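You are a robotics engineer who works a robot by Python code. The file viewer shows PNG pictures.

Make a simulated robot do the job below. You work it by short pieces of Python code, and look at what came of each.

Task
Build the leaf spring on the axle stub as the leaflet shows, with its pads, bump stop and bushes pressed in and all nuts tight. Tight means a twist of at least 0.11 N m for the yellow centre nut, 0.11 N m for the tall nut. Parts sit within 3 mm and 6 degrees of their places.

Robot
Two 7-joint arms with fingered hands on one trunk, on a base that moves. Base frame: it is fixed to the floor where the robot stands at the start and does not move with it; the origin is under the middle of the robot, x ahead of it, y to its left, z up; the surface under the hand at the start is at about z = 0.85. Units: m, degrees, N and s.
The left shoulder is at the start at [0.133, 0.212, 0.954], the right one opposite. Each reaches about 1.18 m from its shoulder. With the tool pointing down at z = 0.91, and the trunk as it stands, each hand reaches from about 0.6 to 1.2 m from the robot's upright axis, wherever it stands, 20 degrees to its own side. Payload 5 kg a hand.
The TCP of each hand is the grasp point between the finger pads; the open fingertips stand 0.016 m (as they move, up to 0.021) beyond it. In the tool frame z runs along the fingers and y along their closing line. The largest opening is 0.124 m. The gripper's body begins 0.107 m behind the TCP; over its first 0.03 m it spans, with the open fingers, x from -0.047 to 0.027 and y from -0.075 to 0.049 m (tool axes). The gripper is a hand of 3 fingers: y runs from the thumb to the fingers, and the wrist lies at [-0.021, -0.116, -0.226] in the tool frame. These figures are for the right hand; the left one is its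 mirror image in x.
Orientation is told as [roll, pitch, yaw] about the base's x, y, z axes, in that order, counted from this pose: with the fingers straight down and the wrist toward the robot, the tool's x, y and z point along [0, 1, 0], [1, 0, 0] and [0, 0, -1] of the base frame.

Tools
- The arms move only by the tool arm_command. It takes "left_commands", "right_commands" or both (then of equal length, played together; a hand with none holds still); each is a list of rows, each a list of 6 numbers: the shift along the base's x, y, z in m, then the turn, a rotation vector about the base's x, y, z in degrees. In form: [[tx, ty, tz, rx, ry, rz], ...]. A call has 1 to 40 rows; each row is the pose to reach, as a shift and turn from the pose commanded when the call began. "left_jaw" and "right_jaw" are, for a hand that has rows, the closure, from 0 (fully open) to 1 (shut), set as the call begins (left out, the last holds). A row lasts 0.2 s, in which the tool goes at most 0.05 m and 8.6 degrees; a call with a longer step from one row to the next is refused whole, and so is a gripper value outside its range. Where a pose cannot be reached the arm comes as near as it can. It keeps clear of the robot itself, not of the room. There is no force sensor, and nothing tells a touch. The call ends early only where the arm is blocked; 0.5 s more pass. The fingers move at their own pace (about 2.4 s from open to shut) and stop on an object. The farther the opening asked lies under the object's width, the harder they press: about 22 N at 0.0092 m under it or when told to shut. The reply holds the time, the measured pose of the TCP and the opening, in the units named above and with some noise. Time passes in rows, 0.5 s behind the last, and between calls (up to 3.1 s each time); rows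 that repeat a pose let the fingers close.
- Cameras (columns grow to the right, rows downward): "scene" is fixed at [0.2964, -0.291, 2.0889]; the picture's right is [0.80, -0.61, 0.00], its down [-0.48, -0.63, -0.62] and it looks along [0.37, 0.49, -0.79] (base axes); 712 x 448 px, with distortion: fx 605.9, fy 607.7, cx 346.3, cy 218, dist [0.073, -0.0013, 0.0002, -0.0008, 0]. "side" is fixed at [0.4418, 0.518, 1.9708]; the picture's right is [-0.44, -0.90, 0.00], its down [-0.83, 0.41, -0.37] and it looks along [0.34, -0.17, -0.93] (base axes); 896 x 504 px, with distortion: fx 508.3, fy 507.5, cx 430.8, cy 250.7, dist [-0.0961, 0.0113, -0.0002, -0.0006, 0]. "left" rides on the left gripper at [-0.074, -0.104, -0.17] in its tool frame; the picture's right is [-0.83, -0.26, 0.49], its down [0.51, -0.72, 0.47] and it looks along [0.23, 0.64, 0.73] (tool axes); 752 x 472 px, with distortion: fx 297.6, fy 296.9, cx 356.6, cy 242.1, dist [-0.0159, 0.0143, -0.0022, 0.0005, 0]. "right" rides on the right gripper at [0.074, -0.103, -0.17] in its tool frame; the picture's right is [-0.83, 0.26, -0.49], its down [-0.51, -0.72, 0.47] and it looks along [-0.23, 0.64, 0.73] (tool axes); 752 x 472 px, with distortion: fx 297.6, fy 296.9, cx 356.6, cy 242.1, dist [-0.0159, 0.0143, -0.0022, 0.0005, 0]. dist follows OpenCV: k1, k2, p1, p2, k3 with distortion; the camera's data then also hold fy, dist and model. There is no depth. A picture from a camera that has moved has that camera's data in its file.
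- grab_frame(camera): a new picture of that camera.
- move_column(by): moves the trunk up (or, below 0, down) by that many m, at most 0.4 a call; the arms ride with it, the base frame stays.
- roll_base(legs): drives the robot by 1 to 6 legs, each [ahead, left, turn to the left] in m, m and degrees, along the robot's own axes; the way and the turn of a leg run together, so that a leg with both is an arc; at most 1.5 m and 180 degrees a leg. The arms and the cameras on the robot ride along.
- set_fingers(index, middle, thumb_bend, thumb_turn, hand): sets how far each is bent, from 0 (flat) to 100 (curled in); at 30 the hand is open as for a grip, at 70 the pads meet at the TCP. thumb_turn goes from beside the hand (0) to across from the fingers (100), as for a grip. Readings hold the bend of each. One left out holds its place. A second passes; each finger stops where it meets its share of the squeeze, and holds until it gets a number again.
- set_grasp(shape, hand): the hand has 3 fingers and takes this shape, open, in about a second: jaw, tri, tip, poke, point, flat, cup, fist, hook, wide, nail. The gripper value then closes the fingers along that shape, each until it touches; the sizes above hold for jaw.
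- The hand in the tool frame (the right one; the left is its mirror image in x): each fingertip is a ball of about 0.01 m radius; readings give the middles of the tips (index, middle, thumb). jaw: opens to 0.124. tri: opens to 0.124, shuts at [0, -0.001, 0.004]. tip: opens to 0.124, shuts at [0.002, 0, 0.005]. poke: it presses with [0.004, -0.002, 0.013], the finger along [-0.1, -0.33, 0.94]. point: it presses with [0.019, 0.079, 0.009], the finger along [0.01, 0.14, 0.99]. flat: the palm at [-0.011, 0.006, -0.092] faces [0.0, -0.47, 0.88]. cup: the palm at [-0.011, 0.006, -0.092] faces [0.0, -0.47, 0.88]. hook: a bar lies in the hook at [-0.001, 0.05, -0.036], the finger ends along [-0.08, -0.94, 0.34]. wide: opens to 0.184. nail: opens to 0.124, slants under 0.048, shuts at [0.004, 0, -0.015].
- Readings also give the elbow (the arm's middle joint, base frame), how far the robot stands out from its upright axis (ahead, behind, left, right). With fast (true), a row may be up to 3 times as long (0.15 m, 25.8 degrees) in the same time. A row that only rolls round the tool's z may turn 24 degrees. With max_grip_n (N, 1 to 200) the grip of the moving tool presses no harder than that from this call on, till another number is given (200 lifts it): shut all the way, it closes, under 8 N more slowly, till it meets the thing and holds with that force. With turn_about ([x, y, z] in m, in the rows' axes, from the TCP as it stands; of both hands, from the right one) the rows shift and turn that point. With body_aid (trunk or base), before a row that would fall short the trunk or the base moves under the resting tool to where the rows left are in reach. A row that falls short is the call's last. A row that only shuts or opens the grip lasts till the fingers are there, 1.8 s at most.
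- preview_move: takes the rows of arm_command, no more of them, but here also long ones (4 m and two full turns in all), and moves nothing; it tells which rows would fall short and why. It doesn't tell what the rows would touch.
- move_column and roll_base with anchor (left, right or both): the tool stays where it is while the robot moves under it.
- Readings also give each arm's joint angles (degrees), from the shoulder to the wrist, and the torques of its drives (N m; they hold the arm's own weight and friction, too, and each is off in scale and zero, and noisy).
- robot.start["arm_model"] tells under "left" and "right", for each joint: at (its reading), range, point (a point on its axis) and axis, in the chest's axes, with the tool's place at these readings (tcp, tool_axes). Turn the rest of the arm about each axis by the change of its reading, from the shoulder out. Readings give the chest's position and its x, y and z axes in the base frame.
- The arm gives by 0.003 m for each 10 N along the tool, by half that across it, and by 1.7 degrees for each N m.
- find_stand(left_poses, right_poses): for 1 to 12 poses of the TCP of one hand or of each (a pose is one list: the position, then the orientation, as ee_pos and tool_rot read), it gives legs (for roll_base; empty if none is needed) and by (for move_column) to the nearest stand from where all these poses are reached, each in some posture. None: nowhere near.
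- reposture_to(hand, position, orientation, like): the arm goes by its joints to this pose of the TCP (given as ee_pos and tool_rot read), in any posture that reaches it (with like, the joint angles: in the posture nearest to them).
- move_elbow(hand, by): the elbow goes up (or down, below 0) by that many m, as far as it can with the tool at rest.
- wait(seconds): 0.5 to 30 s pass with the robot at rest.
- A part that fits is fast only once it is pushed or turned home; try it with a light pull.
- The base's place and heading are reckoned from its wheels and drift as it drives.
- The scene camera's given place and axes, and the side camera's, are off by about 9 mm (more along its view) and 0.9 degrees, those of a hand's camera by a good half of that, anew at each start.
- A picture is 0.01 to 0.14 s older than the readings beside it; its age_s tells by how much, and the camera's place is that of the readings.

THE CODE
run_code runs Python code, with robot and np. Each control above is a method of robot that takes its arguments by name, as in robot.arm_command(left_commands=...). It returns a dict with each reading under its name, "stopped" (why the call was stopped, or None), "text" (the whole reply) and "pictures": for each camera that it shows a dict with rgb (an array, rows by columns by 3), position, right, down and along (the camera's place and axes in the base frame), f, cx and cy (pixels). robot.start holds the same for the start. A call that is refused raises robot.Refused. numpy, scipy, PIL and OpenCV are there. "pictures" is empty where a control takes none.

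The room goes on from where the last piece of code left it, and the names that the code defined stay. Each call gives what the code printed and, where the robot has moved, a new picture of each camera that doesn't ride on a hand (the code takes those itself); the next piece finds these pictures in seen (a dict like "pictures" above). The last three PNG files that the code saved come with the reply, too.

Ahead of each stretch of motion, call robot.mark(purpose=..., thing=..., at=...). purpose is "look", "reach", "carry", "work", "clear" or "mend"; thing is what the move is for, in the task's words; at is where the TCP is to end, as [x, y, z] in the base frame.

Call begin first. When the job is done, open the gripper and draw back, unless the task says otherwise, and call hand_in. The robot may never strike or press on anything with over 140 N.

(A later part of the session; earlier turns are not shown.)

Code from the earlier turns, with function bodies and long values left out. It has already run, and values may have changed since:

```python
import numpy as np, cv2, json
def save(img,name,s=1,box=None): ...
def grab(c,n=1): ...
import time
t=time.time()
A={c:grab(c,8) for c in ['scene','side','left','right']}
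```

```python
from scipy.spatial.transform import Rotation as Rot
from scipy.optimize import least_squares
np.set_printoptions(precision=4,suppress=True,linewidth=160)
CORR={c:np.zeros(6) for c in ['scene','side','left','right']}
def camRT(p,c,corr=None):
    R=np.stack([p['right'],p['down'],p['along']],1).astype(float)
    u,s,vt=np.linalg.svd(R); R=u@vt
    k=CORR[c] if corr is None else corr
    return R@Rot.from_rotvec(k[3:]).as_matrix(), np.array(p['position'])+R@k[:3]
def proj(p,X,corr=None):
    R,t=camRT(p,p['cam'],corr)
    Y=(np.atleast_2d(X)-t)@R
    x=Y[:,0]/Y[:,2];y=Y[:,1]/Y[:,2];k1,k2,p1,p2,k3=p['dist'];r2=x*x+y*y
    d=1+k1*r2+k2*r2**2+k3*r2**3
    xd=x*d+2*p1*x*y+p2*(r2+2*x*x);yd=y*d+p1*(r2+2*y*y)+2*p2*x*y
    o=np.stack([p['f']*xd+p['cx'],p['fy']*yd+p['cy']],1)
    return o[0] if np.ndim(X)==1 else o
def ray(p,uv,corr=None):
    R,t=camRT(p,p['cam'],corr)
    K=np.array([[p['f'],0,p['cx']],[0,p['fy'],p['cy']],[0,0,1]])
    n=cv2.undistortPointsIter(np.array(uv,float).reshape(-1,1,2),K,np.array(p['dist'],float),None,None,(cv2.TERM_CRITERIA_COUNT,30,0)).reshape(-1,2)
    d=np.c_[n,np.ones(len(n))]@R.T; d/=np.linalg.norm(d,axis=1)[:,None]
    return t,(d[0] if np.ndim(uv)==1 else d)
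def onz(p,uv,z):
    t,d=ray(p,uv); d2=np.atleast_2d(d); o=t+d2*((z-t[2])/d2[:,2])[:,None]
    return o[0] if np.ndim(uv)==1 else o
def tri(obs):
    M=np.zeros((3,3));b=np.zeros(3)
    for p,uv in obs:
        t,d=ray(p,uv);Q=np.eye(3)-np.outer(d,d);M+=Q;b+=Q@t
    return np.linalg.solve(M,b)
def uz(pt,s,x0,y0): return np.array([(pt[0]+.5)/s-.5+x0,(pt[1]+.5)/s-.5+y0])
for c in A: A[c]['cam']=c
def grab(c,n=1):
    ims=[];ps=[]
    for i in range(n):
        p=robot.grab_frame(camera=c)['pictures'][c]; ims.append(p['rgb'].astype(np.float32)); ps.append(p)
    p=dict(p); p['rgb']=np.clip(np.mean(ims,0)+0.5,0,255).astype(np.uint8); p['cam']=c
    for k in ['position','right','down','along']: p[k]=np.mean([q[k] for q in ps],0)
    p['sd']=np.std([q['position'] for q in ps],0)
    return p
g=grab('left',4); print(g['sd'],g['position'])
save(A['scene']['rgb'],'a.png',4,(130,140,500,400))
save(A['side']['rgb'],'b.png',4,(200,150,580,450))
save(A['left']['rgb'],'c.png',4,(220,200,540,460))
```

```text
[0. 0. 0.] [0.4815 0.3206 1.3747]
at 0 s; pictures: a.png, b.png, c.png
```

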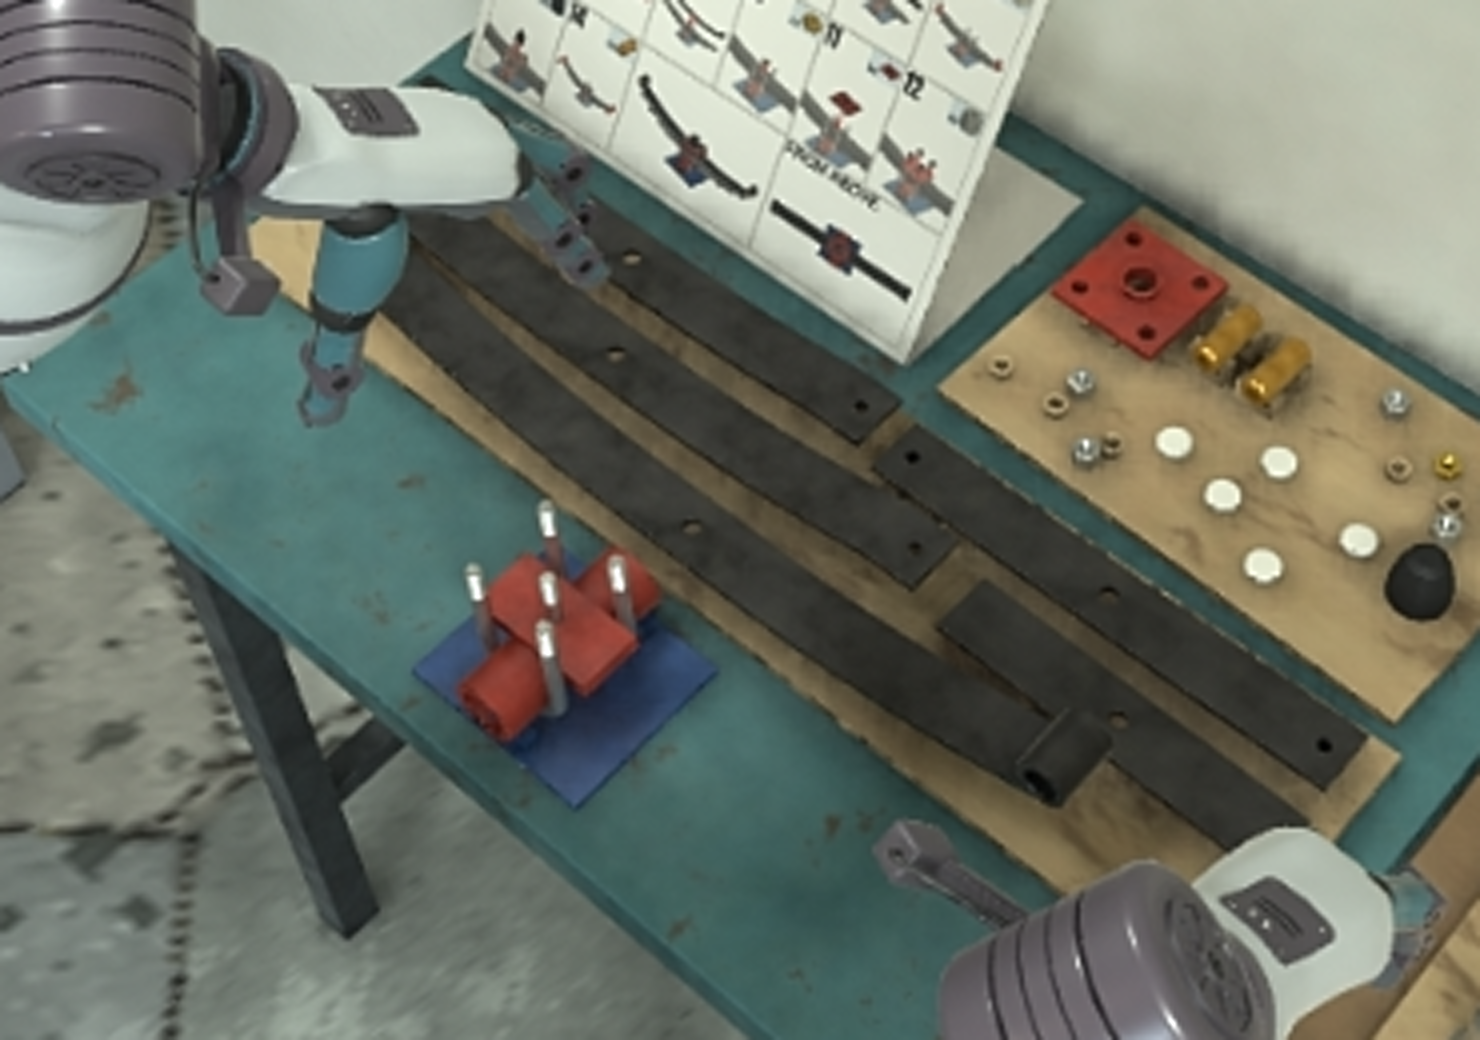

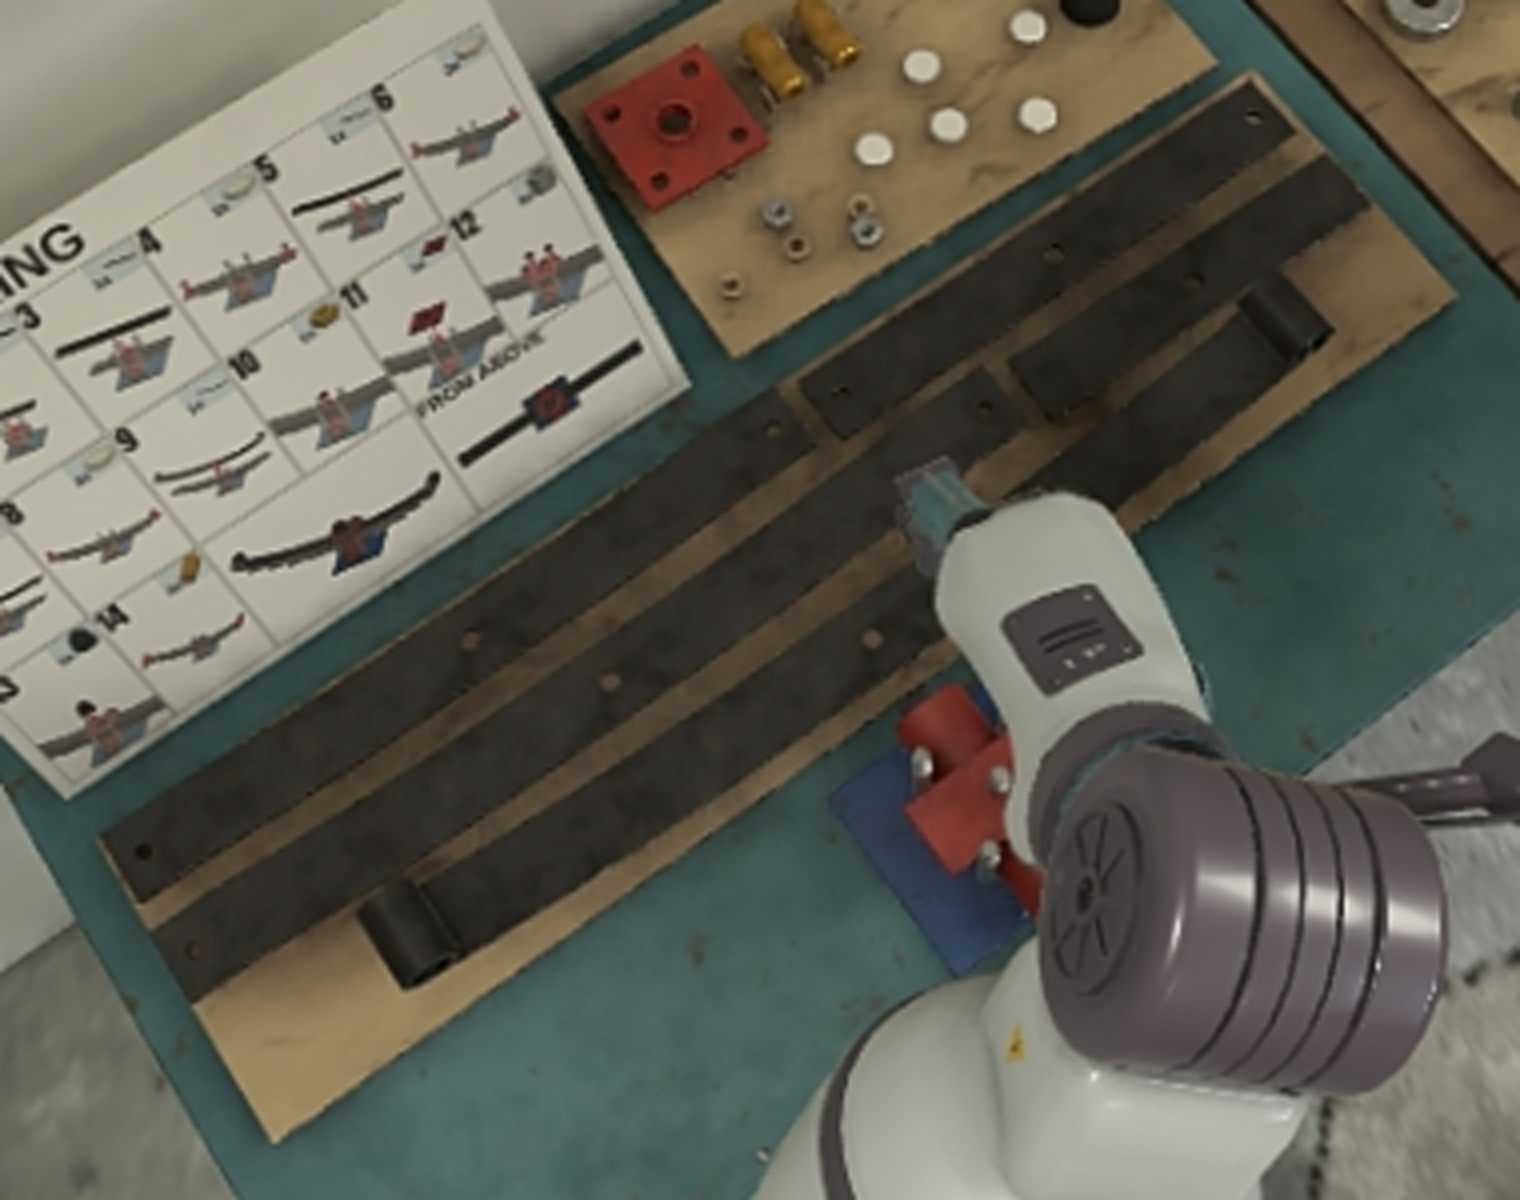

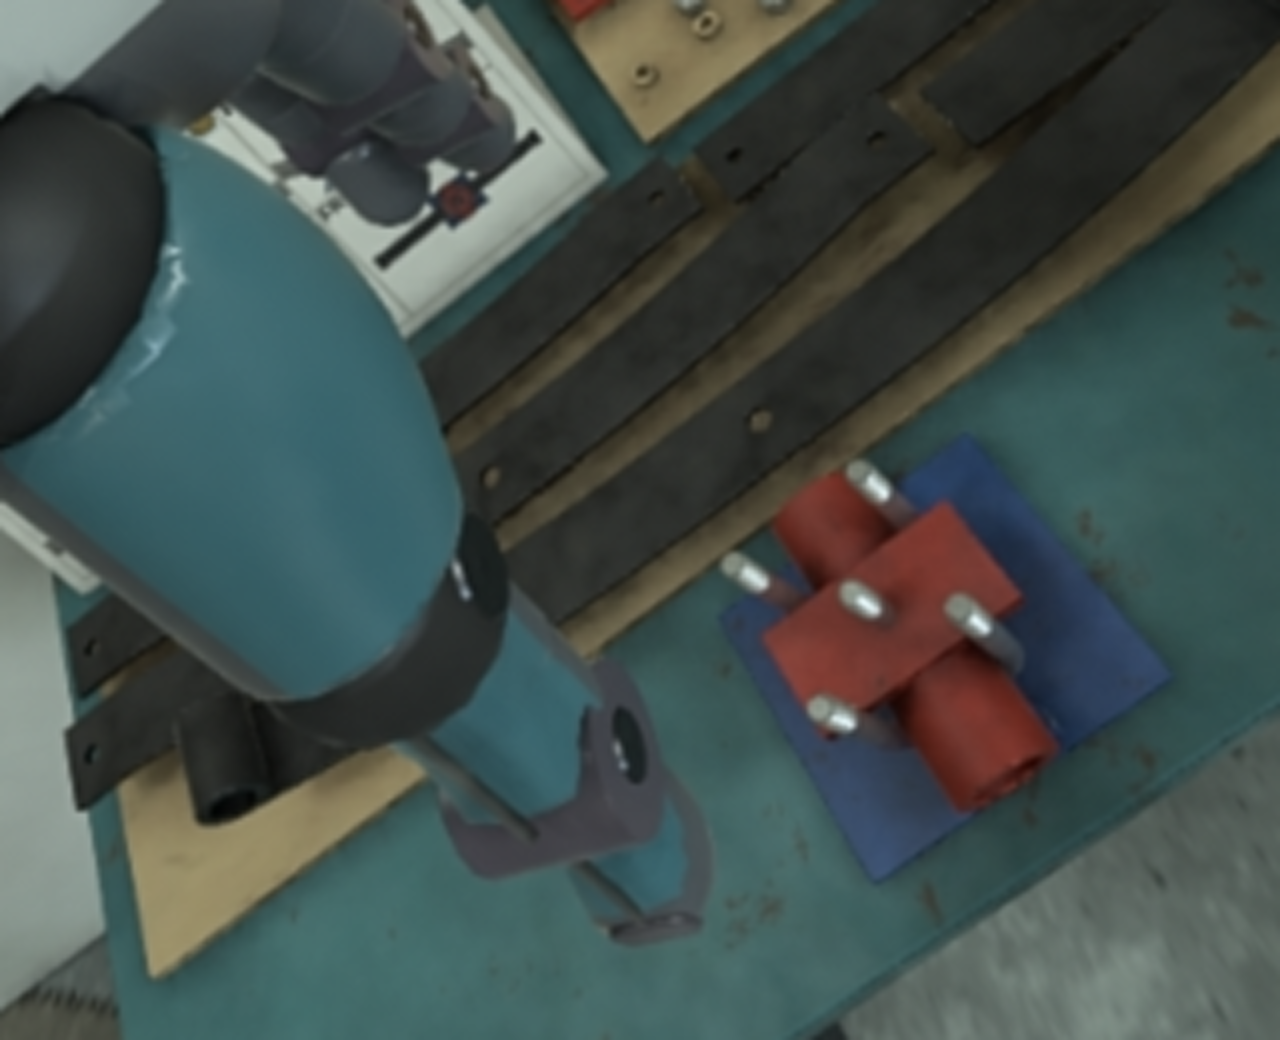

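```python
OBS=[]  # (name, pic, uv, sigma)
def add(p,z,d,sig=0.4):
    for k,v in d.items(): OBS.append((k,p,uz(v,*z),sig))
add(A['side'],(8,335,100),dict(pad1=(668,697),pad2=(764,532),pad3=(818,650),pad4=(996,628),pad5=(977,453),pad6=(932,191),ph1=(143,627),ph2=(300,538),ph3=(398,668),ph4=(239,763),tA=(395,1117),tB=(1357,525),tC=(960,65),r1=(383,968),r2=(513,890),r3=(642,812),r4=(831,338),r5=(935,277),r6=(1037,220)))
add(A['scene'],(8,360,185),dict(pad1=(508,523),pad2=(718,564),pad3=(606,629),pad4=(686,770),pad5=(877,720),pad6=(1169,626),ph1=(427,117),ph2=(562,205),ph3=(453,305),ph4=(319,213),tA=(33,415),tB=(950,1088),tC=(1351,637),r1=(163,370),r2=(271,446),r3=(385,527),r4=(957,575),r5=(1065,647),r6=(1176,722)))
add(A['right'],(5,20,0),dict(pad1=(726,468),pad2=(933,515),pad3=(850,560),pad4=(959,671),pad5=(1102,635),pad6=(1281,577),ph1=(524,111),ph2=(694,212),ph3=(607,275),ph4=(422,167),tA=(80,314),tB=(1240,897),tC=(1385,595),r1=(262,287),r2=(434,377),r3=(595,461),r4=(1126,536),r5=(1218,586),r6=(1307,638),L2l=(36,421),L2c=(675,715),L2r=(1163,934),L4r=(102,596)))
add(A['left'],(5,335,90),dict(pad1=(405,448),pad2=(468,339),pad3=(501,396),pad4=(622,352),pad5=(608,256),pad6=(576,124),ph1=(108,482),ph2=(194,412),ph3=(243,468),ph4=(152,540),tA=(233,727),tB=(897,220),tC=(597,59),r1=(229,640),r2=(308,577),r3=(389,515),r4=(512,225),r5=(577,172),r6=(646,120),L2l=(343,743),L2c=(641,510),L2r=(955,259),L4r=(519,722),L3r=(246,796),L1c=(870,499),bB=(1417,427)))
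add(A['scene'],(4,130,140),dict(L3c=(631,257),L3r=(861,405),L2l=(912,457),L2c=(1108,595),L2r=(1324,745),L4c=(616,353),L4r=(915,547),L5c=(693,526),L1c=(1119,720),uFL=(546,507),uNL=(474,569),uFR=(616,561),uNR=(544,626),cb=(548,578),blNL=(413,669),blNR=(576,808),blFR=(718,671),sFR=(637,642)))
add(A['side'],(4,200,150),dict(L3l=(144,852),L3c=(471,639),L3r=(772,429),L2l=(841,393),L2c=(1053,254),L2r=(1254,117),L4l=(194,949),L4c=(610,682),L4r=(985,407),L5c=(872,638),L1c=(1193,279),bA=(275,1144),bB=(1457,296),blFL=(828,799),blNL=(960,975),sFL=(905,809),sNL=(953,874)))
add(A['left'],(4,220,200),dict(L5c=(759,420),L4c=(491,478),L3l=(92,649),L4l=(91,754),bA=(155,978)))
add(A['left'],(8,385,290),dict(uFR=(397,222),uFL=(145,408),cb=(383,466),uNR=(597,493),uNL=(320,694),blFR=(612,146),blNR=(1024,632),blNL=(433,1047),blFL=(118,516),sFL=(205,553),sFR=(573,281)))
add(A['right'],(2,0,0),dict(bB=(472,556)),0.7)
def bundle(OBS,verbose=True,extra=None):
    names=sorted({o[0] for o in OBS}); names=[n for n in names if sum(o[0]==n for o in OBS)>1]
    O=[o for o in OBS if o[0] in names]
    X0=np.array([tri([(o[1],o[2]) for o in O if o[0]==n]) for n in names])
    cs=['scene','side','left','right']; idx={n:i for i,n in enumerate(names)}
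    groups={}
    for o in O: groups.setdefault(id(o[1]),[]).append(o)
    def f(x):
        X=x[24:].reshape(-1,3); r=[]
        for g in groups.values():
            p=g[0][1];k=x[6*cs.index(p['cam']):][:6]
            r.append(((proj(p,X[[idx[o[0]] for o in g]],k)-np.array([o[2] for o in g]))/np.array([o[3] for o in g])[:,None]).ravel())
        for i,c in enumerate(cs):
            s=1 if i<2 else .55
            r.append(x[6*i:6*i+3]/(.006*s)); r.append(x[6*i+3:6*i+6]/(np.radians(.55)*s))
        if extra: r.append(extra({n:X[idx[n]] for n in names}))
        return np.concatenate(r)
    s=least_squares(f,np.r_[np.concatenate([CORR[c] for c in cs]),X0.ravel()],loss='soft_l1',x_scale=1e-3)
    for i,c in enumerate(cs): CORR[c]=s.x[6*i:6*i+6]
    PT={n:s.x[24:].reshape(-1,3)[idx[n]] for n in names}
    if verbose:
        for c in cs: print(c,CORR[c][:3]*1000,np.degrees(CORR[c][3:]))
        for n in names: print(n,PT[n],[ (o[1]['cam'][:2],round(float(np.linalg.norm(proj(o[1],PT[n])-o[2])),1)) for o in O if o[0]==n])
    return PT
PT=bundle(OBS)
```

```text
scene [  1.2384  -1.9622 -10.733 ] [0.8327 0.3997 1.5234]
side [ 1.0363  2.3758 21.6805] [-0.5669 -0.3596 -0.1248]
left [ 0.9851  0.2111 -5.4289] [0.1738 0.0866 0.0679]
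right [-2.287  -3.1171  2.2664] [-0.0243  0.0333 -0.2773]
L1c [0.8267 0.1619 0.8833] [('le', 0.2), ('sc', 0.1), ('si', 0.2)]
L2c [0.8773 0.2273 0.8845] [('ri', 0.2), ('le', 0.0), ('sc', 0.1), ('si', 0.3)]
L2l [0.85   0.3755 0.8877] [('ri', 0.1), ('le', 0.1), ('sc', 0.3), ('si', 0.3)]
L2r [0.9044 0.078  0.8845] [('ri', 0.0), ('le', 0.2), ('sc', 0.2), ('si', 0.2)]
L3c [0.8092 0.6163 0.887 ] [('sc', 0.2), ('si', 0.1)]
L3l [0.7734 0.8137 0.8978] [('si', 0.2), ('le', 0.2)]
L3r [0.8451 0.4199 0.897 ] [('le', 0.1), ('sc', 0.2), ('si', 0.2)]
L4c [0.7553 0.5576 0.8849] [('sc', 0.3), ('si', 0.1), ('le', 0.2)]
L4l [0.7114 0.8025 0.9108] [('si', 0.3), ('le', 0.2)]
L4r [0.7998 0.3114 0.9095] [('ri', 0.3), ('le', 0.4), ('sc', 0.1), ('si', 0.3)]
L5c [0.7159 0.4207 0.8841] [('sc', 0.2), ('si', 0.1), ('le', 0.1)]
bA [0.6123 0.8097 0.8662] [('si', 0.3), ('le', 0.2)]
bB [0.7561 0.0193 0.862 ] [('le', 0.1), ('si', 0.1), ('ri', 0.1)]
blFL [0.6516 0.4782 0.862 ] [('si', 0.2), ('le', 0.1)]
blFR [0.6778 0.3449 0.8571] [('sc', 0.4), ('le', 0.2)]
blNL [0.537  0.4559 0.8631] [('sc', 0.2), ('si', 0.1), ('le', 0.2)]
blNR [0.562  0.3236 0.8578] [('sc', 0.0), ('le', 0.0)]
cb [0.6076 0.4006 0.9571] [('sc', 0.1), ('le', 0.1)]
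pad1 [0.9902 0.289  0.8742] [('si', 0.1), ('sc', 0.2), ('ri', 0.0), ('le', 0.1)]
pad2 [1.03   0.2375 0.8731] [('si', 0.1), ('sc', 0.1), ('ri', 0.0), ('le', 0.2)]
pad3 [0.9858 0.2412 0.8734] [('si', 0.1), ('sc', 0.0), ('ri', 0.1), ('le', 0.1)]
pad4 [0.9689 0.1896 0.873 ] [('si', 0.1), ('sc', 0.0), ('ri', 0.0), ('le', 0.1)]
pad5 [1.0262 0.1663 0.8728] [('si', 0.1), ('sc', 0.1), ('ri', 0.1), ('le', 0.1)]
pad6 [1.1192 0.1347 0.8731] [('si', 0.1), ('sc', 0.1), ('ri', 0.2), ('le', 0.2)]
ph1 [1.0773 0.422  0.8836] [('si', 0.1), ('sc', 0.1), ('ri', 0.2), ('le', 0.1)]
ph2 [1.0853 0.3667 0.8835] [('si', 0.4), ('sc', 0.1), ('ri', 0.1), ('le', 0.1)]
ph3 [1.0303 0.3587 0.8828] [('si', 0.2), ('sc', 0.0), ('ri', 0.1), ('le', 0.2)]
ph4 [1.0222 0.4139 0.8835] [('si', 0.1), ('sc', 0.0), ('ri', 0.2), ('le', 0.2)]
r1 [0.9455 0.4021 0.8748] [('si', 0.2), ('sc', 0.1), ('ri', 0.1), ('le', 0.1)]
r2 [0.952  0.3571 0.8751] [('si', 0.2), ('sc', 0.1), ('ri', 0.0), ('le', 0.3)]
r3 [0.9592 0.3118 0.8742] [('si', 0.3), ('sc', 0.1), ('ri', 0.1), ('le', 0.2)]
r4 [1.0839 0.1882 0.8723] [('si', 0.1), ('sc', 0.1), ('ri', 0.1), ('le', 0.2)]
r5 [1.0893 0.1494 0.8731] [('si', 0.3), ('sc', 0.1), ('ri', 0.1), ('le', 0.3)]
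r6 [1.095  0.1102 0.8722] [('si', 0.2), ('sc', 0.1), ('ri', 0.2), ('le', 0.4)]
sFL [0.6192 0.4471 0.9177] [('si', 0.1), ('le', 0.1)]
sFR [0.6368 0.361  0.9117] [('sc', 0.5), ('le', 0.3)]
tA [0.9046 0.4179 0.868 ] [('si', 0.2), ('sc', 0.1), ('ri', 0.0), ('le', 0.2)]
tB [0.9576 0.0694 0.8625] [('si', 0.1), ('sc', 0.2), ('ri', 0.1), ('le', 0.4)]
tC [1.1657 0.1007 0.8631] [('si', 0.1), ('sc', 0.1), ('ri', 0.4), ('le', 0.4)]
uFL [0.6302 0.4329 0.9701] [('sc', 0.1), ('le', 0.1)]
uFR [0.6396 0.3778 0.9708] [('sc', 0.0), ('le', 0.0)]
uNL [0.5753 0.4228 0.9711] [('sc', 0.2), ('le', 0.1)]
uNR [0.5853 0.3681 0.9707] [('sc', 0.1), ('le', 0.0)]
at 0 s; pictures: none, as the robot has not moved
```

```python
for a,b in [('L2r','L2l'),('L3r','L3l'),('L4r','L4l'),('uFR','uFL'),('uNR','uNL'),('bB','bA'),('tB','tA')]:
    d=PT[b]-PT[a]; print(a,b,np.linalg.norm(d[:2]),np.degrees(np.arctan2(-d[0],d[1])))
TH=np.radians(10.3); O0=np.r_[PT['cb'][:2],0]
def Rz(a): return Rot.from_euler('z',a,degrees=True).as_matrix()
RW=Rz(np.degrees(TH))
def W(x): return np.asarray(x,float)@RW.T+O0
def Wi(X): return (np.asarray(X,float)-O0)@RW
for n in PT: print(n,Wi(PT[n]))
def ortho(p,z,u0,u1,v0,v1,res=0.0005,grid=0.05,gain=1.0):
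    us=np.arange(u1,u0,-res);vs=np.arange(v1,v0,-res)
    V,U=np.meshgrid(vs,us)
    Z=z(U,V) if callable(z) else np.full_like(U,z)
    uv=proj(p,W(np.stack([U.ravel(),V.ravel(),Z.ravel()],1))).astype(np.float32)
    im=cv2.remap(p['rgb'],uv[:,0].reshape(U.shape),uv[:,1].reshape(U.shape),cv2.INTER_CUBIC)
    if gain!=1: im=(255*(im/255.)**(1/gain)).astype(np.uint8)
    im=np.ascontiguousarray(im)
    if grid:
        for u in np.arange(np.ceil(u0/grid)*grid,u1,grid):
            y=int(round((u1-u)/res)); cv2.line(im,(0,y),(12,y),(255,255,0),1); cv2.putText(im,'%d'%round(u*1000),(14,y+4),0,.4,(255,255,0),1)
        for v in np.arange(np.ceil(v0/grid)*grid,v1,grid):
            x=int(round((v1-v)/res)); cv2.line(im,(x,0),(x,12),(255,255,0),1); cv2.putText(im,'%d'%round(v*1000),(x-12,24),0,.4,(255,255,0),1)
    return im
save(np.vstack([ortho(A[c],0.884,0.05,0.3,-0.45,0.47,0.0006,gain=1.5) for c in ['side','scene','left']]),'a.png')
```

```text
L2r L2l 0.30244548877810473 10.350461060132806
L3r L3l 0.40027432379495487 10.323705816350992
L4r L4l 0.49901570122426203 10.2078425798932
uFR uFL 0.0559177338859203 9.665332756014156
uNR uNL 0.05556258404176269 10.33616886354196
bB bA 0.8033884932722349 10.311132810861844
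tB tA 0.3524788859473613 8.656902068126126
L1c [ 0.1728 -0.274   0.8833]
L2c [ 0.2343 -0.2188  0.8845]
L2l [ 0.234  -0.068   0.8877]
L2r [ 0.2343 -0.3705  0.8845]
L3c [0.2368 0.1762 0.887 ]
L3l [0.237  0.3768 0.8978]
L3r [ 0.2371 -0.0235  0.897 ]
L4c [0.1734 0.128  0.8849]
L4l [0.1739 0.3769 0.9108]
L4r [ 0.1731 -0.1221  0.9095]
L5c [0.1101 0.0004 0.8841]
bA [0.0778 0.4017 0.8662]
bB [ 0.0779 -0.4017  0.862 ]
blFL [0.0571 0.0685 0.862 ]
blFR [ 0.0591 -0.0674  0.8571]
blNL [-0.0596  0.0671  0.8631]
blNR [-0.0587 -0.0676  0.8578]
cb [0.     0.     0.9571]
pad1 [ 0.3564 -0.1781  0.8742]
pad2 [ 0.3863 -0.236   0.8731]
pad3 [ 0.3435 -0.2244  0.8734]
pad4 [ 0.3177 -0.2722  0.873 ]
pad5 [ 0.37   -0.3053  0.8728]
pad6 [ 0.4557 -0.3531  0.8731]
ph1 [ 0.4659 -0.063   0.8836]
ph2 [ 0.4639 -0.1188  0.8835]
ph3 [ 0.4083 -0.1168  0.8828]
ph4 [ 0.4103 -0.061   0.8835]
r1 [ 0.3327 -0.0589  0.8748]
r2 [ 0.3311 -0.1044  0.8751]
r3 [ 0.33   -0.1502  0.8742]
r4 [ 0.4306 -0.2941  0.8723]
r5 [ 0.429  -0.3332  0.8731]
r6 [ 0.4275 -0.3728  0.8722]
sFL [0.0197 0.0437 0.9177]
sFR [ 0.0216 -0.0441  0.9117]
tA [ 0.2953 -0.0361  0.868 ]
tB [ 0.2851 -0.3884  0.8625]
tC [ 0.4955 -0.3948  0.8631]
uFL [0.0279 0.0278 0.9701]
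uFR [ 0.0273 -0.0282  0.9708]
uNL [-0.0278  0.0276  0.9711]
uNR [-0.0278 -0.0279  0.9707]
at 0 s; pictures: a.png
```

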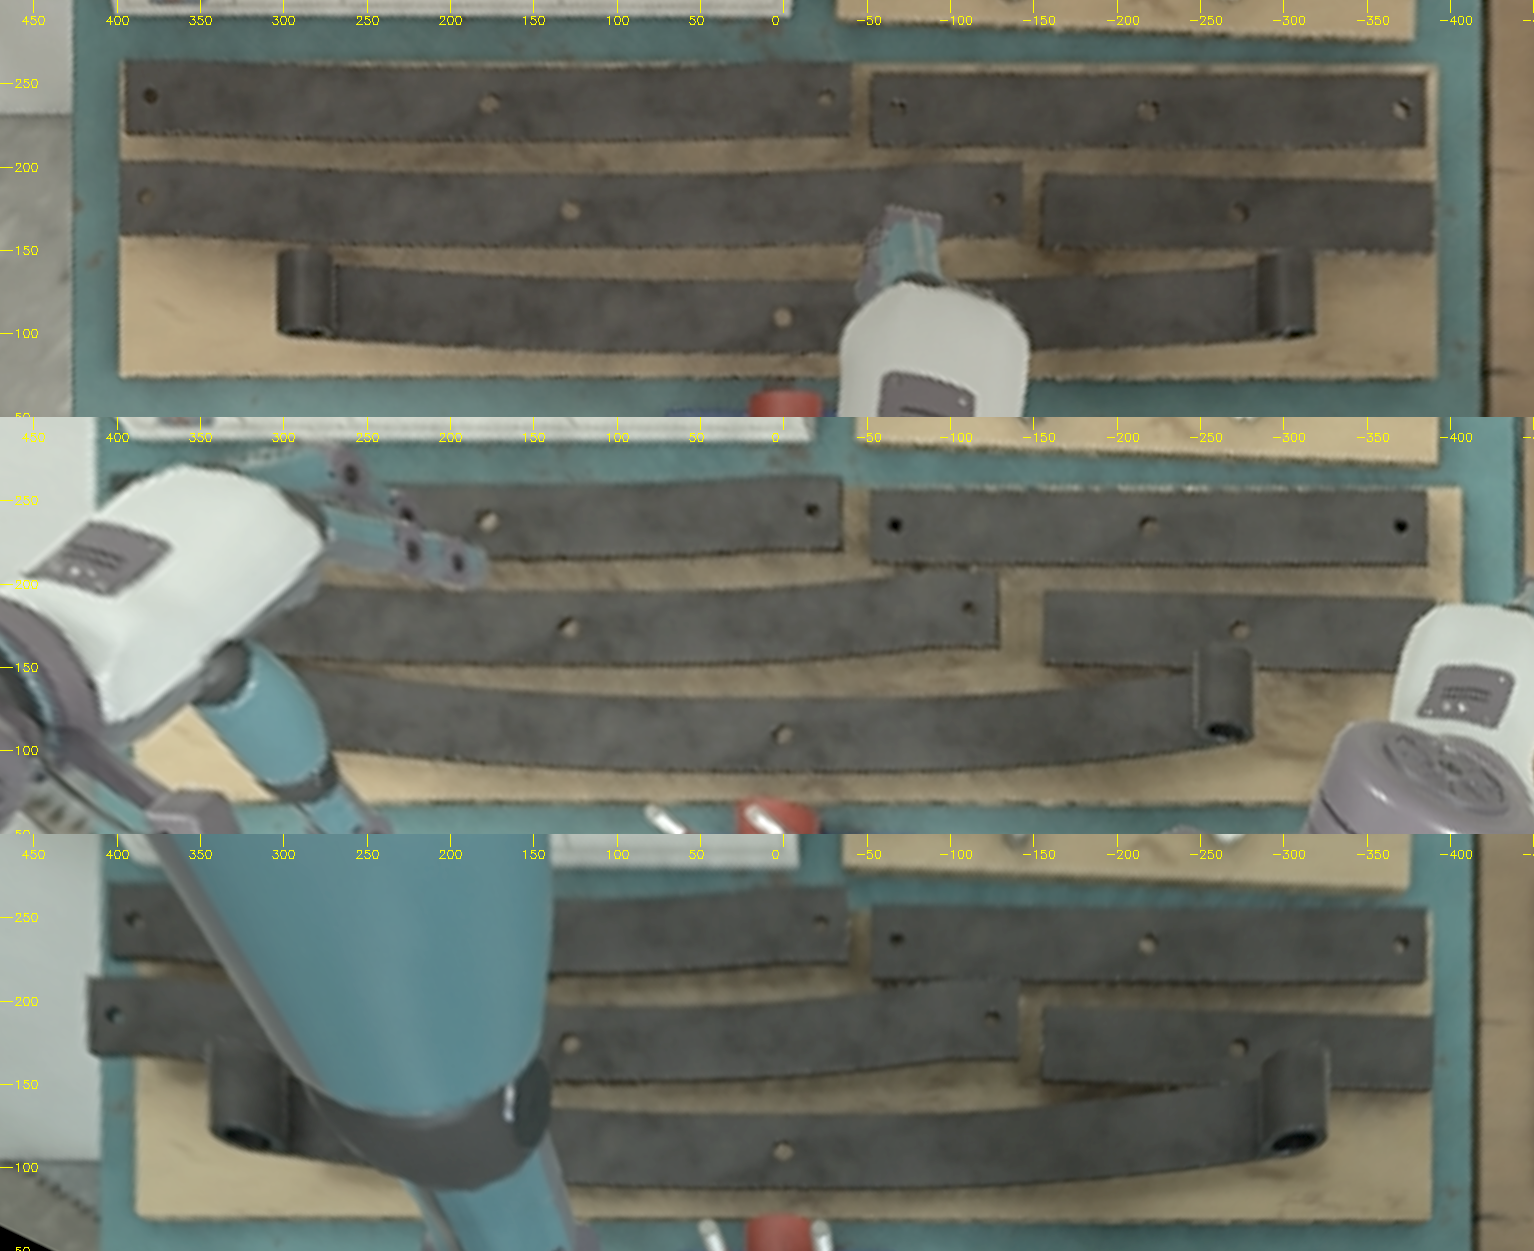

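```python
def pose(u,v,z,yaw=0): return list(map(float,W([u,v,z])))+[0,0,10.3+yaw]
Lp=[pose(0,0,.93),pose(0,0.29,1.0),pose(.237,.176,.88),pose(.35,-.18,.87),pose(0,.15,.93),pose(0,0,1.05),pose(0.41,-.09,.88)]
Rp=[pose(0,0,.93),pose(0,-0.29,1.0),pose(.173,-.274,.88),pose(.456,-.353,.87),pose(0,0,.96,-60),pose(0,0,.96,60),pose(.44,-.09,.88)]
r=robot.find_stand(left_poses=Lp,right_poses=Rp); print({k:v for k,v in r.items()})
r=robot.preview_move(right_commands=[[*(W([0,0,1.0])-np.array(robot.start['right_ee_pos'])),0,0,10]]); print(r)
r=robot.preview_move(right_commands=[[*(W([.456,-.353,.87])-np.array(robot.start['right_ee_pos'])),0,0,10]]); print(r)
print([m for m in dir(robot) if not m.startswith('_')])
```

```text
{'stopped': None, 'text': 'legs: [[0.075, 0.15, 0.0], [0.0, 0.0, 15.0]]\nby: 0.0', 'legs': [[0.075, 0.15, 0.0], [0.0, 0.0, 15.0]], 'by': 0.0, 'pictures': {}}
{'stopped': None, 'text': 'right hand would fall short: row 1 (row 1: the arm would meet the other arm; short by 0.024 m and 1.0 degrees; the last pose is in reach with the trunk moved by 0.05 m; with body_aid the robot looks for a place from which the rows are in reach)\nright fingertips at the last pose, as now bent (base frame): [[0.677, 0.421, 0.996], [0.682, 0.397, 0.995], [0.537, 0.387, 0.998]]', 'right hand would fall short': 'row 1 (row 1: the arm would meet the other arm; short by 0.024 m and 1.0 degrees; the last pose is in reach with the trunk moved by 0.05 m; with body_aid the robot looks for a place from which the rows are in reach)', 'right fingertips at the last pose, as now bent (base frame)': [[0.677, 0.421, 0.996], [0.682, 0.397, 0.995], [0.537, 0.387, 0.998]], 'pictures': {}}
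{'stopped': None, 'text': 'right hand would fall short: row 1 (row 1: the arm is stretched; short by 0.02 m and 0.0 degrees; no clear posture reaches the last pose from here; it does with the base 0.1 m ahead and 0.0 to the left; it does with the tool turned by [25.0, -17.0, 0.0] degrees about the base axes; with body_aid the robot looks for a place from which the rows are in reach)\nright fingertips at the last pose, as now bent (base frame): [[1.188, 0.155, 0.866], [1.194, 0.131, 0.865], [1.049, 0.122, 0.868]]', 'right hand would fall short': 'row 1 (row 1: the arm is stretched; short by 0.02 m and 0.0 degrees; no clear posture reaches the last pose from here; it does with the base 0.1 m ahead and 0.0 to the left; it does with the tool turned by [25.0, -17.0, 0.0] degrees about the base axes; with body_aid the robot looks for a place from which the rows are in reach)', 'right fingertips at the last pose, as now bent (base frame)': [[1.188, 0.155, 0.866], [1.194, 0.131, 0.865], [1.049, 0.122, 0.868]], 'pictures': {}}
['Refused', 'start']
at 0 s; pictures: scene, side
```

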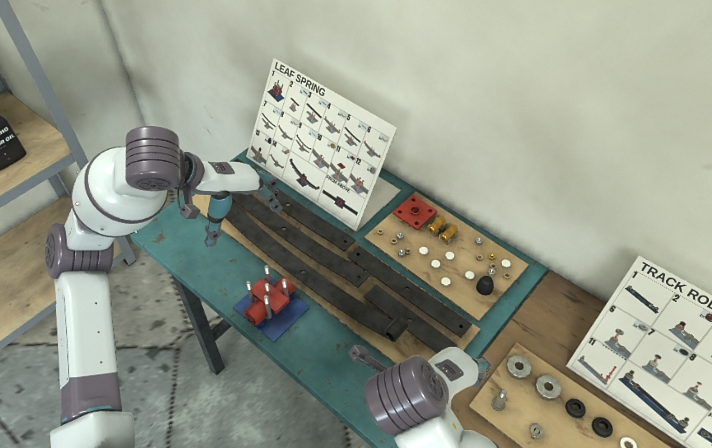

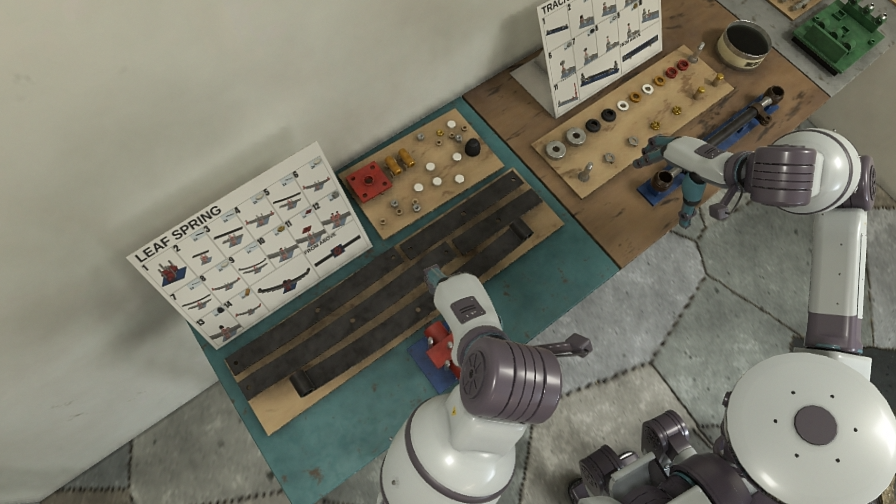

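```python
AM=robot.start['arm_model']
R0=np.array([[0,1,0],[1,0,0],[0,0,-1]],float).T
def rpy2R(r): return Rot.from_euler('xyz',r,degrees=True).as_matrix()@R0
def R2rpy(R): return Rot.from_matrix(R@R0.T).as_euler('xyz',degrees=True)
def rod(a,t):
    K=np.array([[0,-a[2],a[1]],[a[2],0,-a[0]],[-a[1],a[0],0]]); return np.eye(3)+np.sin(t)*K+(1-np.cos(t))*K@K
def fk(h,q,chest):
    m=AM[h];R=np.eye(3);t=np.zeros(3);pts=[];axs=[]
    for i in range(7):
        a=np.array(m['axis'][i]);a/=np.linalg.norm(a);p=np.array(m['point'][i])
        pts.append(R@p+t);axs.append(R@a)
        Q=rod(a,np.radians(q[i]-m['at'][i])); t=R@(p-Q@p)+t; R=R@Q
    cp,cR=chest
    return cR@(R@np.array(m['tcp'])+t)+cp, cR@R@np.array(m['tool_axes']).T, np.array(pts)@cR.T+cp, np.array(axs)@cR.T
def chest_of(r): return np.array(r['chest position']),np.array(r['chest axes']).T
ch0=chest_of(robot.start)
for h in ['left','right']:
    p,R,pts,ax=fk(h,robot.start[h+'_joint angles'],ch0); print(p,R2rpy(R)); print(pts); print('j7 axis in tool',R.T@ax[6],'wrist',R.T@(pts[5]-p),R.T@(pts[6]-p))
def ik(h,p,R,chest,q0,w=0.0,it=60):
    rg=np.array(AM[h]['range']);q=np.array(q0,float)
    for k in range(it):
        pp,RR,pts,ax=fk(h,q,chest)
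        e=np.r_[p-pp,0.3*Rot.from_matrix(R@RR.T).as_rotvec()]
        if np.linalg.norm(e)<3e-4: return q,np.linalg.norm(e),pts
        J=np.vstack([np.cross(ax,pp-pts).T,0.3*ax.T])
        for _ in range(3):
            dq=J.T@np.linalg.solve(J@J.T+1e-4*np.eye(6),e*min(1,0.15/np.linalg.norm(e)))
            bad=((q<=rg[:,0]+1e-6)&(dq<0))|((q>=rg[:,1]-1e-6)&(dq>0))
            if not bad.any(): break
            J[:,bad]=0
        q=np.clip(q+np.degrees(dq),rg[:,0],rg[:,1])
    return q,np.linalg.norm(e),pts
def mkchest(u,v,head,x=0.1172,z=0.9683,pitch=42.8):
    Rh=Rz(10.3+head); return W([u,v,0])+Rh@np.array([x,0,z]), Rh@Rot.from_euler('y',pitch,degrees=True).as_matrix().T.T
print(ch0[1]); print(Rot.from_euler('y',-42.8,degrees=True).as_matrix())
```

```text
[0.5826 0.3945 1.2051] [-0.0329  0.0923  0.0544]
[[0.1319 0.1277 0.9547]
 [0.1319 0.2115 0.9547]
 [0.1823 0.3429 0.9828]
 [0.3148 0.6374 1.0786]
 [0.3745 0.5859 1.2013]
 [0.4672 0.4159 1.4308]
 [0.5002 0.4159 1.3869]]
j7 axis in tool [-0.     -0.6018 -0.7986] wrist [ 0.0213 -0.1158 -0.2254] [ 0.0213 -0.0827 -0.1816]
[ 0.6611 -0.0765  1.1267] [-0.0591  0.0006 -0.0938]
[[ 0.1319 -0.1282  0.9547]
 [ 0.1319 -0.2119  0.9547]
 [ 0.2437 -0.294   0.9913]
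 [ 0.5152 -0.4608  1.1005]
 [ 0.5452 -0.3518  1.1925]
 [ 0.5453 -0.0974  1.3521]
 [ 0.5784 -0.0975  1.3082]]
j7 axis in tool [-0.      0.6018  0.7986] wrist [-0.0213 -0.1158 -0.2254] [-0.0213 -0.0827 -0.1815]
[[ 0.734   0.      0.6791]
 [ 0.      1.      0.    ]
 [-0.6791  0.      0.734 ]]
[[ 0.7337 -0.     -0.6794]
 [ 0.      1.     -0.    ]
 [ 0.6794  0.      0.7337]]
at 0 s; pictures: none, as the robot has not moved
```

```python
def mkchest(u,v,head,x=0.1172,z=0.9683,pitch=42.8):
    Rh=Rz(10.3+head); return W([u,v,0])+Rh@np.array([x,0,z]), Rh@Rot.from_euler('y',pitch,degrees=True).as_matrix()
def yawrange(h,p,chest):
    q0=robot.start[h+'_joint angles']; out=[]
    rng=np.random.default_rng(0); rg=np.array(AM[h]['range'])
    q,e,pts=ik(h,p,rpy2R([0,0,10.3]),chest,q0,it=200)
    if e>1e-3: return None
    el=pts[3]
    for s in (-1,1):
        qq=q.copy();y=0
        while abs(y)<200:
            q2,e,_=ik(h,p,rpy2R([0,0,10.3+y+5*s]),chest,qq)
            if e>1e-3: break
            qq=q2;y+=5*s
        out.append(y)
    return out,np.round(Wi(el),2),np.round(q)
for (x,z,pitch) in [(.117,.968,42.8),(.1,1.07,35),(.08,1.17,25),(.05,1.27,15),(0.0,1.37,5)]:
    for u in (-.66,-.58):
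        ch=mkchest(u,-.08,0,x,z,pitch)
        print(z,u,'stub',yawrange('right',W([0,0,.96]),ch),'far',yawrange('right',W([.456,-.353,.87]),ch))
```

```text
0.968 -0.66 stub ([-75, 200], array([-0.08, -0.44,  1.04]), array([ 142.,   22.,  -69.,  117.,   71., -110.,   87.])) far ([-60, 30], array([-0.08, -0.46,  0.98]), array([134.,  24., -66.,  42.,  63., -71.,  16.]))
0.968 -0.58 stub ([-65, 200], array([-0.  , -0.43,  1.06]), array([ 144.,   21.,  -67.,  125.,   77., -114.,   97.])) far ([-100, 75], array([-0.04, -0.55,  0.95]), array([130.,  36., -66.,  67.,  62., -77.,  28.]))
1.07 -0.66 stub ([-110, 200], array([-0.09, -0.45,  1.09]), array([ 129.,   24.,  -77.,  120.,   63., -103.,   89.])) far ([-55, 30], array([-0.09, -0.45,  1.04]), array([121.,  24., -70.,  40.,  64., -63.,  16.]))
1.07 -0.58 stub ([-90, 200], array([-0.01, -0.45,  1.11]), array([ 130.,   23.,  -76.,  130.,   67., -108.,   99.])) far ([-100, 70], array([-0.06, -0.55,  1.02]), array([118.,  36., -71.,  67.,  61., -68.,  30.]))
1.17 -0.66 stub ([-120, 200], array([-0.11, -0.46,  1.16]), array([114.,  25., -86., 120.,  54., -96.,  92.])) far ([-45, 15], array([-0.1 , -0.41,  1.11]), array([107.,  19., -75.,  29.,  68., -53.,  12.]))
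1.17 -0.58 stub ([-120, 200], array([-0.03, -0.46,  1.17]), array([ 115.,   24.,  -87.,  130.,   56., -101.,  101.])) far ([-90, 60], array([-0.07, -0.53,  1.09]), array([104.,  34., -77.,  61.,  61., -58.,  30.]))
1.27 -0.66 stub ([-115, 200], array([-0.14, -0.46,  1.22]), array([100.,  25., -95., 116.,  46., -87.,  93.])) far None
1.27 -0.58 stub ([-75, 200], array([-0.06, -0.46,  1.23]), array([101.,  25., -97., 126.,  46., -93., 102.])) far ([-70, 40], array([-0.08, -0.48,  1.16]), array([ 91.,  28., -84.,  47.,  65., -47.,  26.]))
1.37 -0.66 stub ([-100, 200], array([-0.19, -0.44,  1.29]), array([  87.,   23., -103.,  105.,   40.,  -76.,   94.])) far None
1.37 -0.58 stub ([-85, 200], array([-0.11, -0.45,  1.3 ]), array([  88.,   23., -106.,  116.,   38.,  -82.,  103.])) far None
at 0 s; pictures: none, as the robot has not moved
```

```python
for nm,uv,z in [('shelf post foot',(118,262),0),('shelf post foot2',(135,258),0),('table NL corner',(131,240),.85),('table leg',(217,373),0),('wall corner foot',(165,215),0)]:
    print(nm,Wi(onz(A['scene'],uv,z)))
lf={'TL':[(232,47),(55,637)],'TR':[(971,466),(1008,55)],'BR':[(728,1087),(1290,581)],'BL':[(66,640),(510,1100)]}
for k,(a,b) in lf.items():
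    print(k,Wi(tri([(A['scene'],uz(a,6,235,50)),(A['side'],uz(b,5,115,130))])))
for nm,a,b in [('n1',(321,403),(476,825)),('n2',(332,540),(654,860)),('n3',(950,443),(686,292)),('n4',(1053,690),(990,301)),('ny',(1056,570),(841,262)),('bump top',(1005,760),(1107,338)),('bush1 near',(575,352),(507,575)),('bush2 near',(668,418),(615,515))]:
    print(nm,Wi(tri([(A['scene'],uz(a,8,360,185)),(A['side'],uz(b,8,335,100))])))
print(W([-.62,-.06,0]))
save(A['scene']['rgb'],'a.png',2)
```

```text
shelf post foot [0.038  1.0799 0.    ]
shelf post foot2 [0.096  1.0432 0.    ]
table NL corner [-0.0904  0.42    0.85  ]
table leg [-0.0237  0.3885  0.    ]
wall corner foot [0.3251 1.1352 0.    ]
TL [0.4448 0.4034 1.1208]
TR [ 0.4463 -0.0068  1.1174]
BR [ 0.2989 -0.0067  0.8637]
BL [0.297  0.4042 0.868 ]
n1 [ 0.3537 -0.1067  0.8774]
n2 [ 0.3132 -0.1422  0.8777]
n3 [ 0.4684 -0.2658  0.8778]
n4 [ 0.4096 -0.3403  0.878 ]
ny [ 0.4534 -0.315   0.8699]
bump top [ 0.3639 -0.349   0.9029]
bush1 near [ 0.4133 -0.1598  0.8885]
bush2 near [ 0.4103 -0.1976  0.8895]
[0.0084 0.2307 0.    ]
at 0 s; pictures: a.png
```

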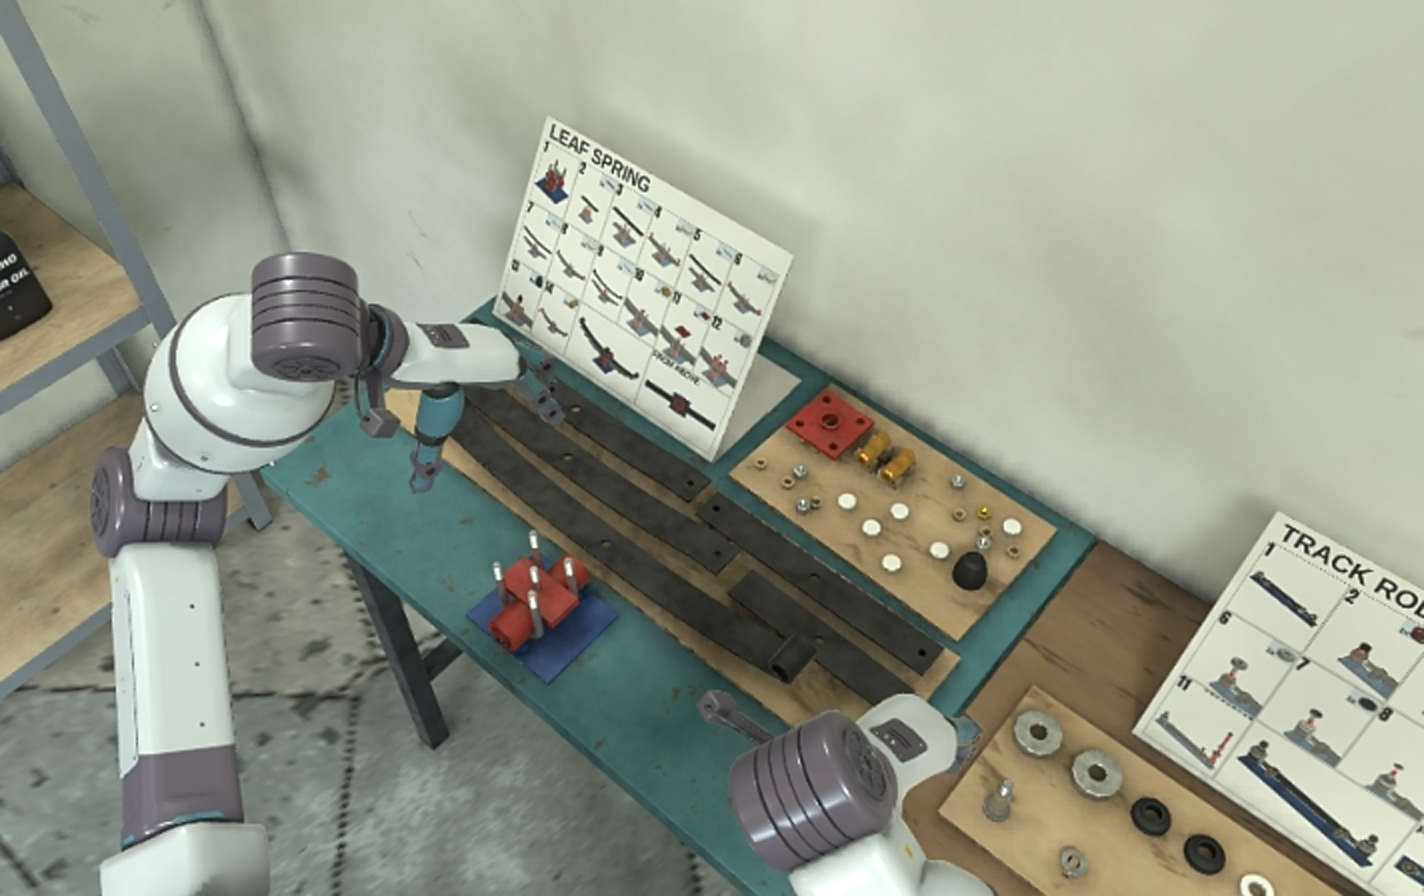

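```python
def show(r,keys=('clock','stopped','left_ee_pos','left_tool_rot','left_gripper_width','right_ee_pos','right_tool_rot','right_gripper_width')):
    print({k:r.get(k) for k in keys})
robot.mark(purpose='reach',thing='stand square in front of the axle stub',at=[0.67,0.27,1.126])
r=robot.move_column(by=0.15,anchor='both'); print(r['text'])
r=robot.roll_base(legs=[[0.029,0.229,10.3]]); print(r['text']); LAST=r
print(list(r['pictures']))
```

```text
clock: 2.8
left_ee_pos: [0.5844, 0.3958, 1.2032]
left_tool_rot: [0.0, 0.0, 0.1]
left_gripper_width: 0.1237
left_shape: jaw
left_bend: [30.0, 30.0, 30.0, 97.0]
left_fingertips: [[-0.0089, 0.0708, 0.0036], [0.0157, 0.0717, 0.0054], [0.0, -0.0721, 0.0026]]
left_joint angles: [143.4, 77.3, -64.8, 118.4, 89.7, -98.0, 40.3]
left_joint torques: [21.42, -10.51, 11.85, -7.0, -0.88, 0.9, 0.01]
left_elbow: [0.2201, 0.6703, 1.167]
right_ee_pos: [0.6616, -0.0758, 1.1259]
right_tool_rot: [-0.1, 0.1, 0.1]
right_gripper_width: 0.1239
right_shape: jaw
right_bend: [30.0, 30.0, 30.0, 97.0]
right_fingertips: [[0.0088, 0.0705, 0.0035], [-0.016, 0.0718, 0.0049], [-0.0005, -0.0723, 0.002]]
right_joint angles: [132.7, 40.4, -65.6, 119.6, 72.6, -104.2, 72.3]
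right_joint torques: [32.21, 0.84, 18.88, -9.46, -1.12, -0.01, -0.42]
right_elbow: [0.4752, -0.4947, 1.173]
trunk travel left (down, up): [-0.3, 0.263]
robot x, y, heading: [0.0008, -0.0009, -0.1]
stands out: [0.758, 0.294, 0.757, 0.585]
chest position: [0.0776, 0.0002, 1.1183]
chest axes: [[0.8182, 0.0, -0.575], [0.0, 1.0, 0.0], [0.575, 0.0, 0.8182]]
clock: 5.8
left_ee_pos: [0.5112, 0.7232, 1.2041]
left_tool_rot: [0.0, 0.0, 10.5]
left_gripper_width: 0.1237
left_shape: jaw
left_bend: [30.0, 30.0, 30.0, 97.0]
left_fingertips: [[-0.0089, 0.0708, 0.0036], [0.0157, 0.0717, 0.0054], [0.0, -0.0721, 0.0026]]
left_joint angles: [143.5, 77.2, -64.8, 118.3, 89.8, -98.1, 40.3]
left_joint torques: [21.6, -9.33, 12.04, -7.17, -0.81, 1.16, -0.06]
left_elbow: [0.1031, 0.928, 1.1656]
right_ee_pos: [0.6754, 0.2763, 1.1257]
right_tool_rot: [0.0, 0.2, 10.6]
right_gripper_width: 0.1239
right_shape: jaw
right_bend: [30.0, 30.0, 30.0, 97.0]
right_fingertips: [[0.0088, 0.0705, 0.0035], [-0.016, 0.0718, 0.0049], [-0.0005, -0.0723, 0.002]]
right_joint angles: [132.8, 40.4, -65.6, 119.6, 72.7, -104.3, 72.3]
right_joint torques: [32.88, 1.06, 18.14, -9.55, -1.24, 0.04, -0.37]
right_elbow: [0.5662, -0.1744, 1.1729]
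trunk travel left (down, up): [-0.297, 0.266]
robot x, y, heading: [0.0033, 0.2275, 10.6]
stands out: [0.758, 0.294, 0.757, 0.584]
chest position: [0.0862, 0.2437, 1.1195]
chest axes: [[0.8045, 0.1488, -0.575], [-0.1824, 0.9832, -0.0007], [0.5653, 0.1054, 0.8181]]
[]
at 6 s; pictures: scene, side
```

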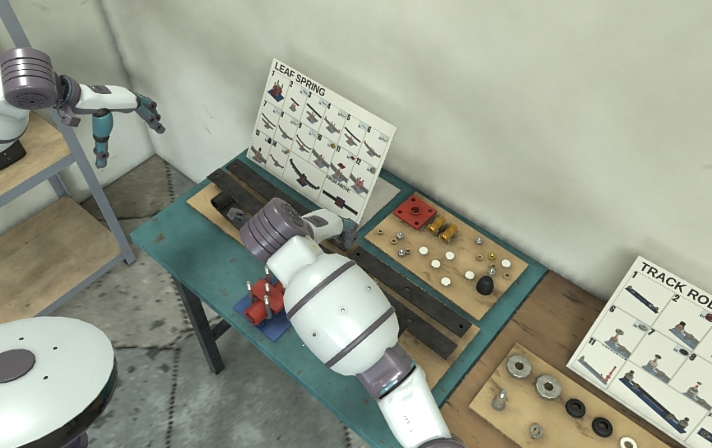

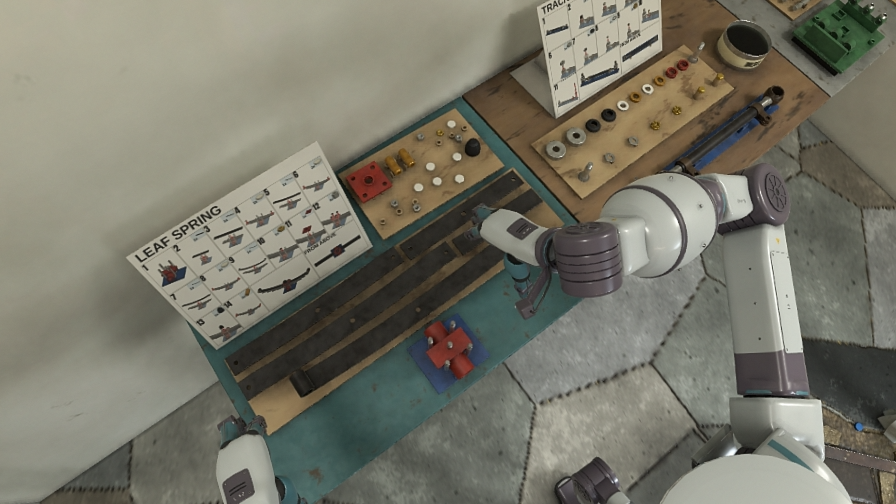

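```python
B={c:grab(c,6) for c in ['scene','side','left','right']}
for c in ['left','right']: print(B[c]['position'])
save(B['left']['rgb'],'a.png',2)
save(B['right']['rgb'],'b.png',2)
save(B['scene']['rgb'],'c.png',7,(60,70,190,190))
```

```text
[0.4222 0.6325 1.3752]
[0.5586 0.3306 1.2968]
at 6 s; pictures: a.png, b.png, c.png
```

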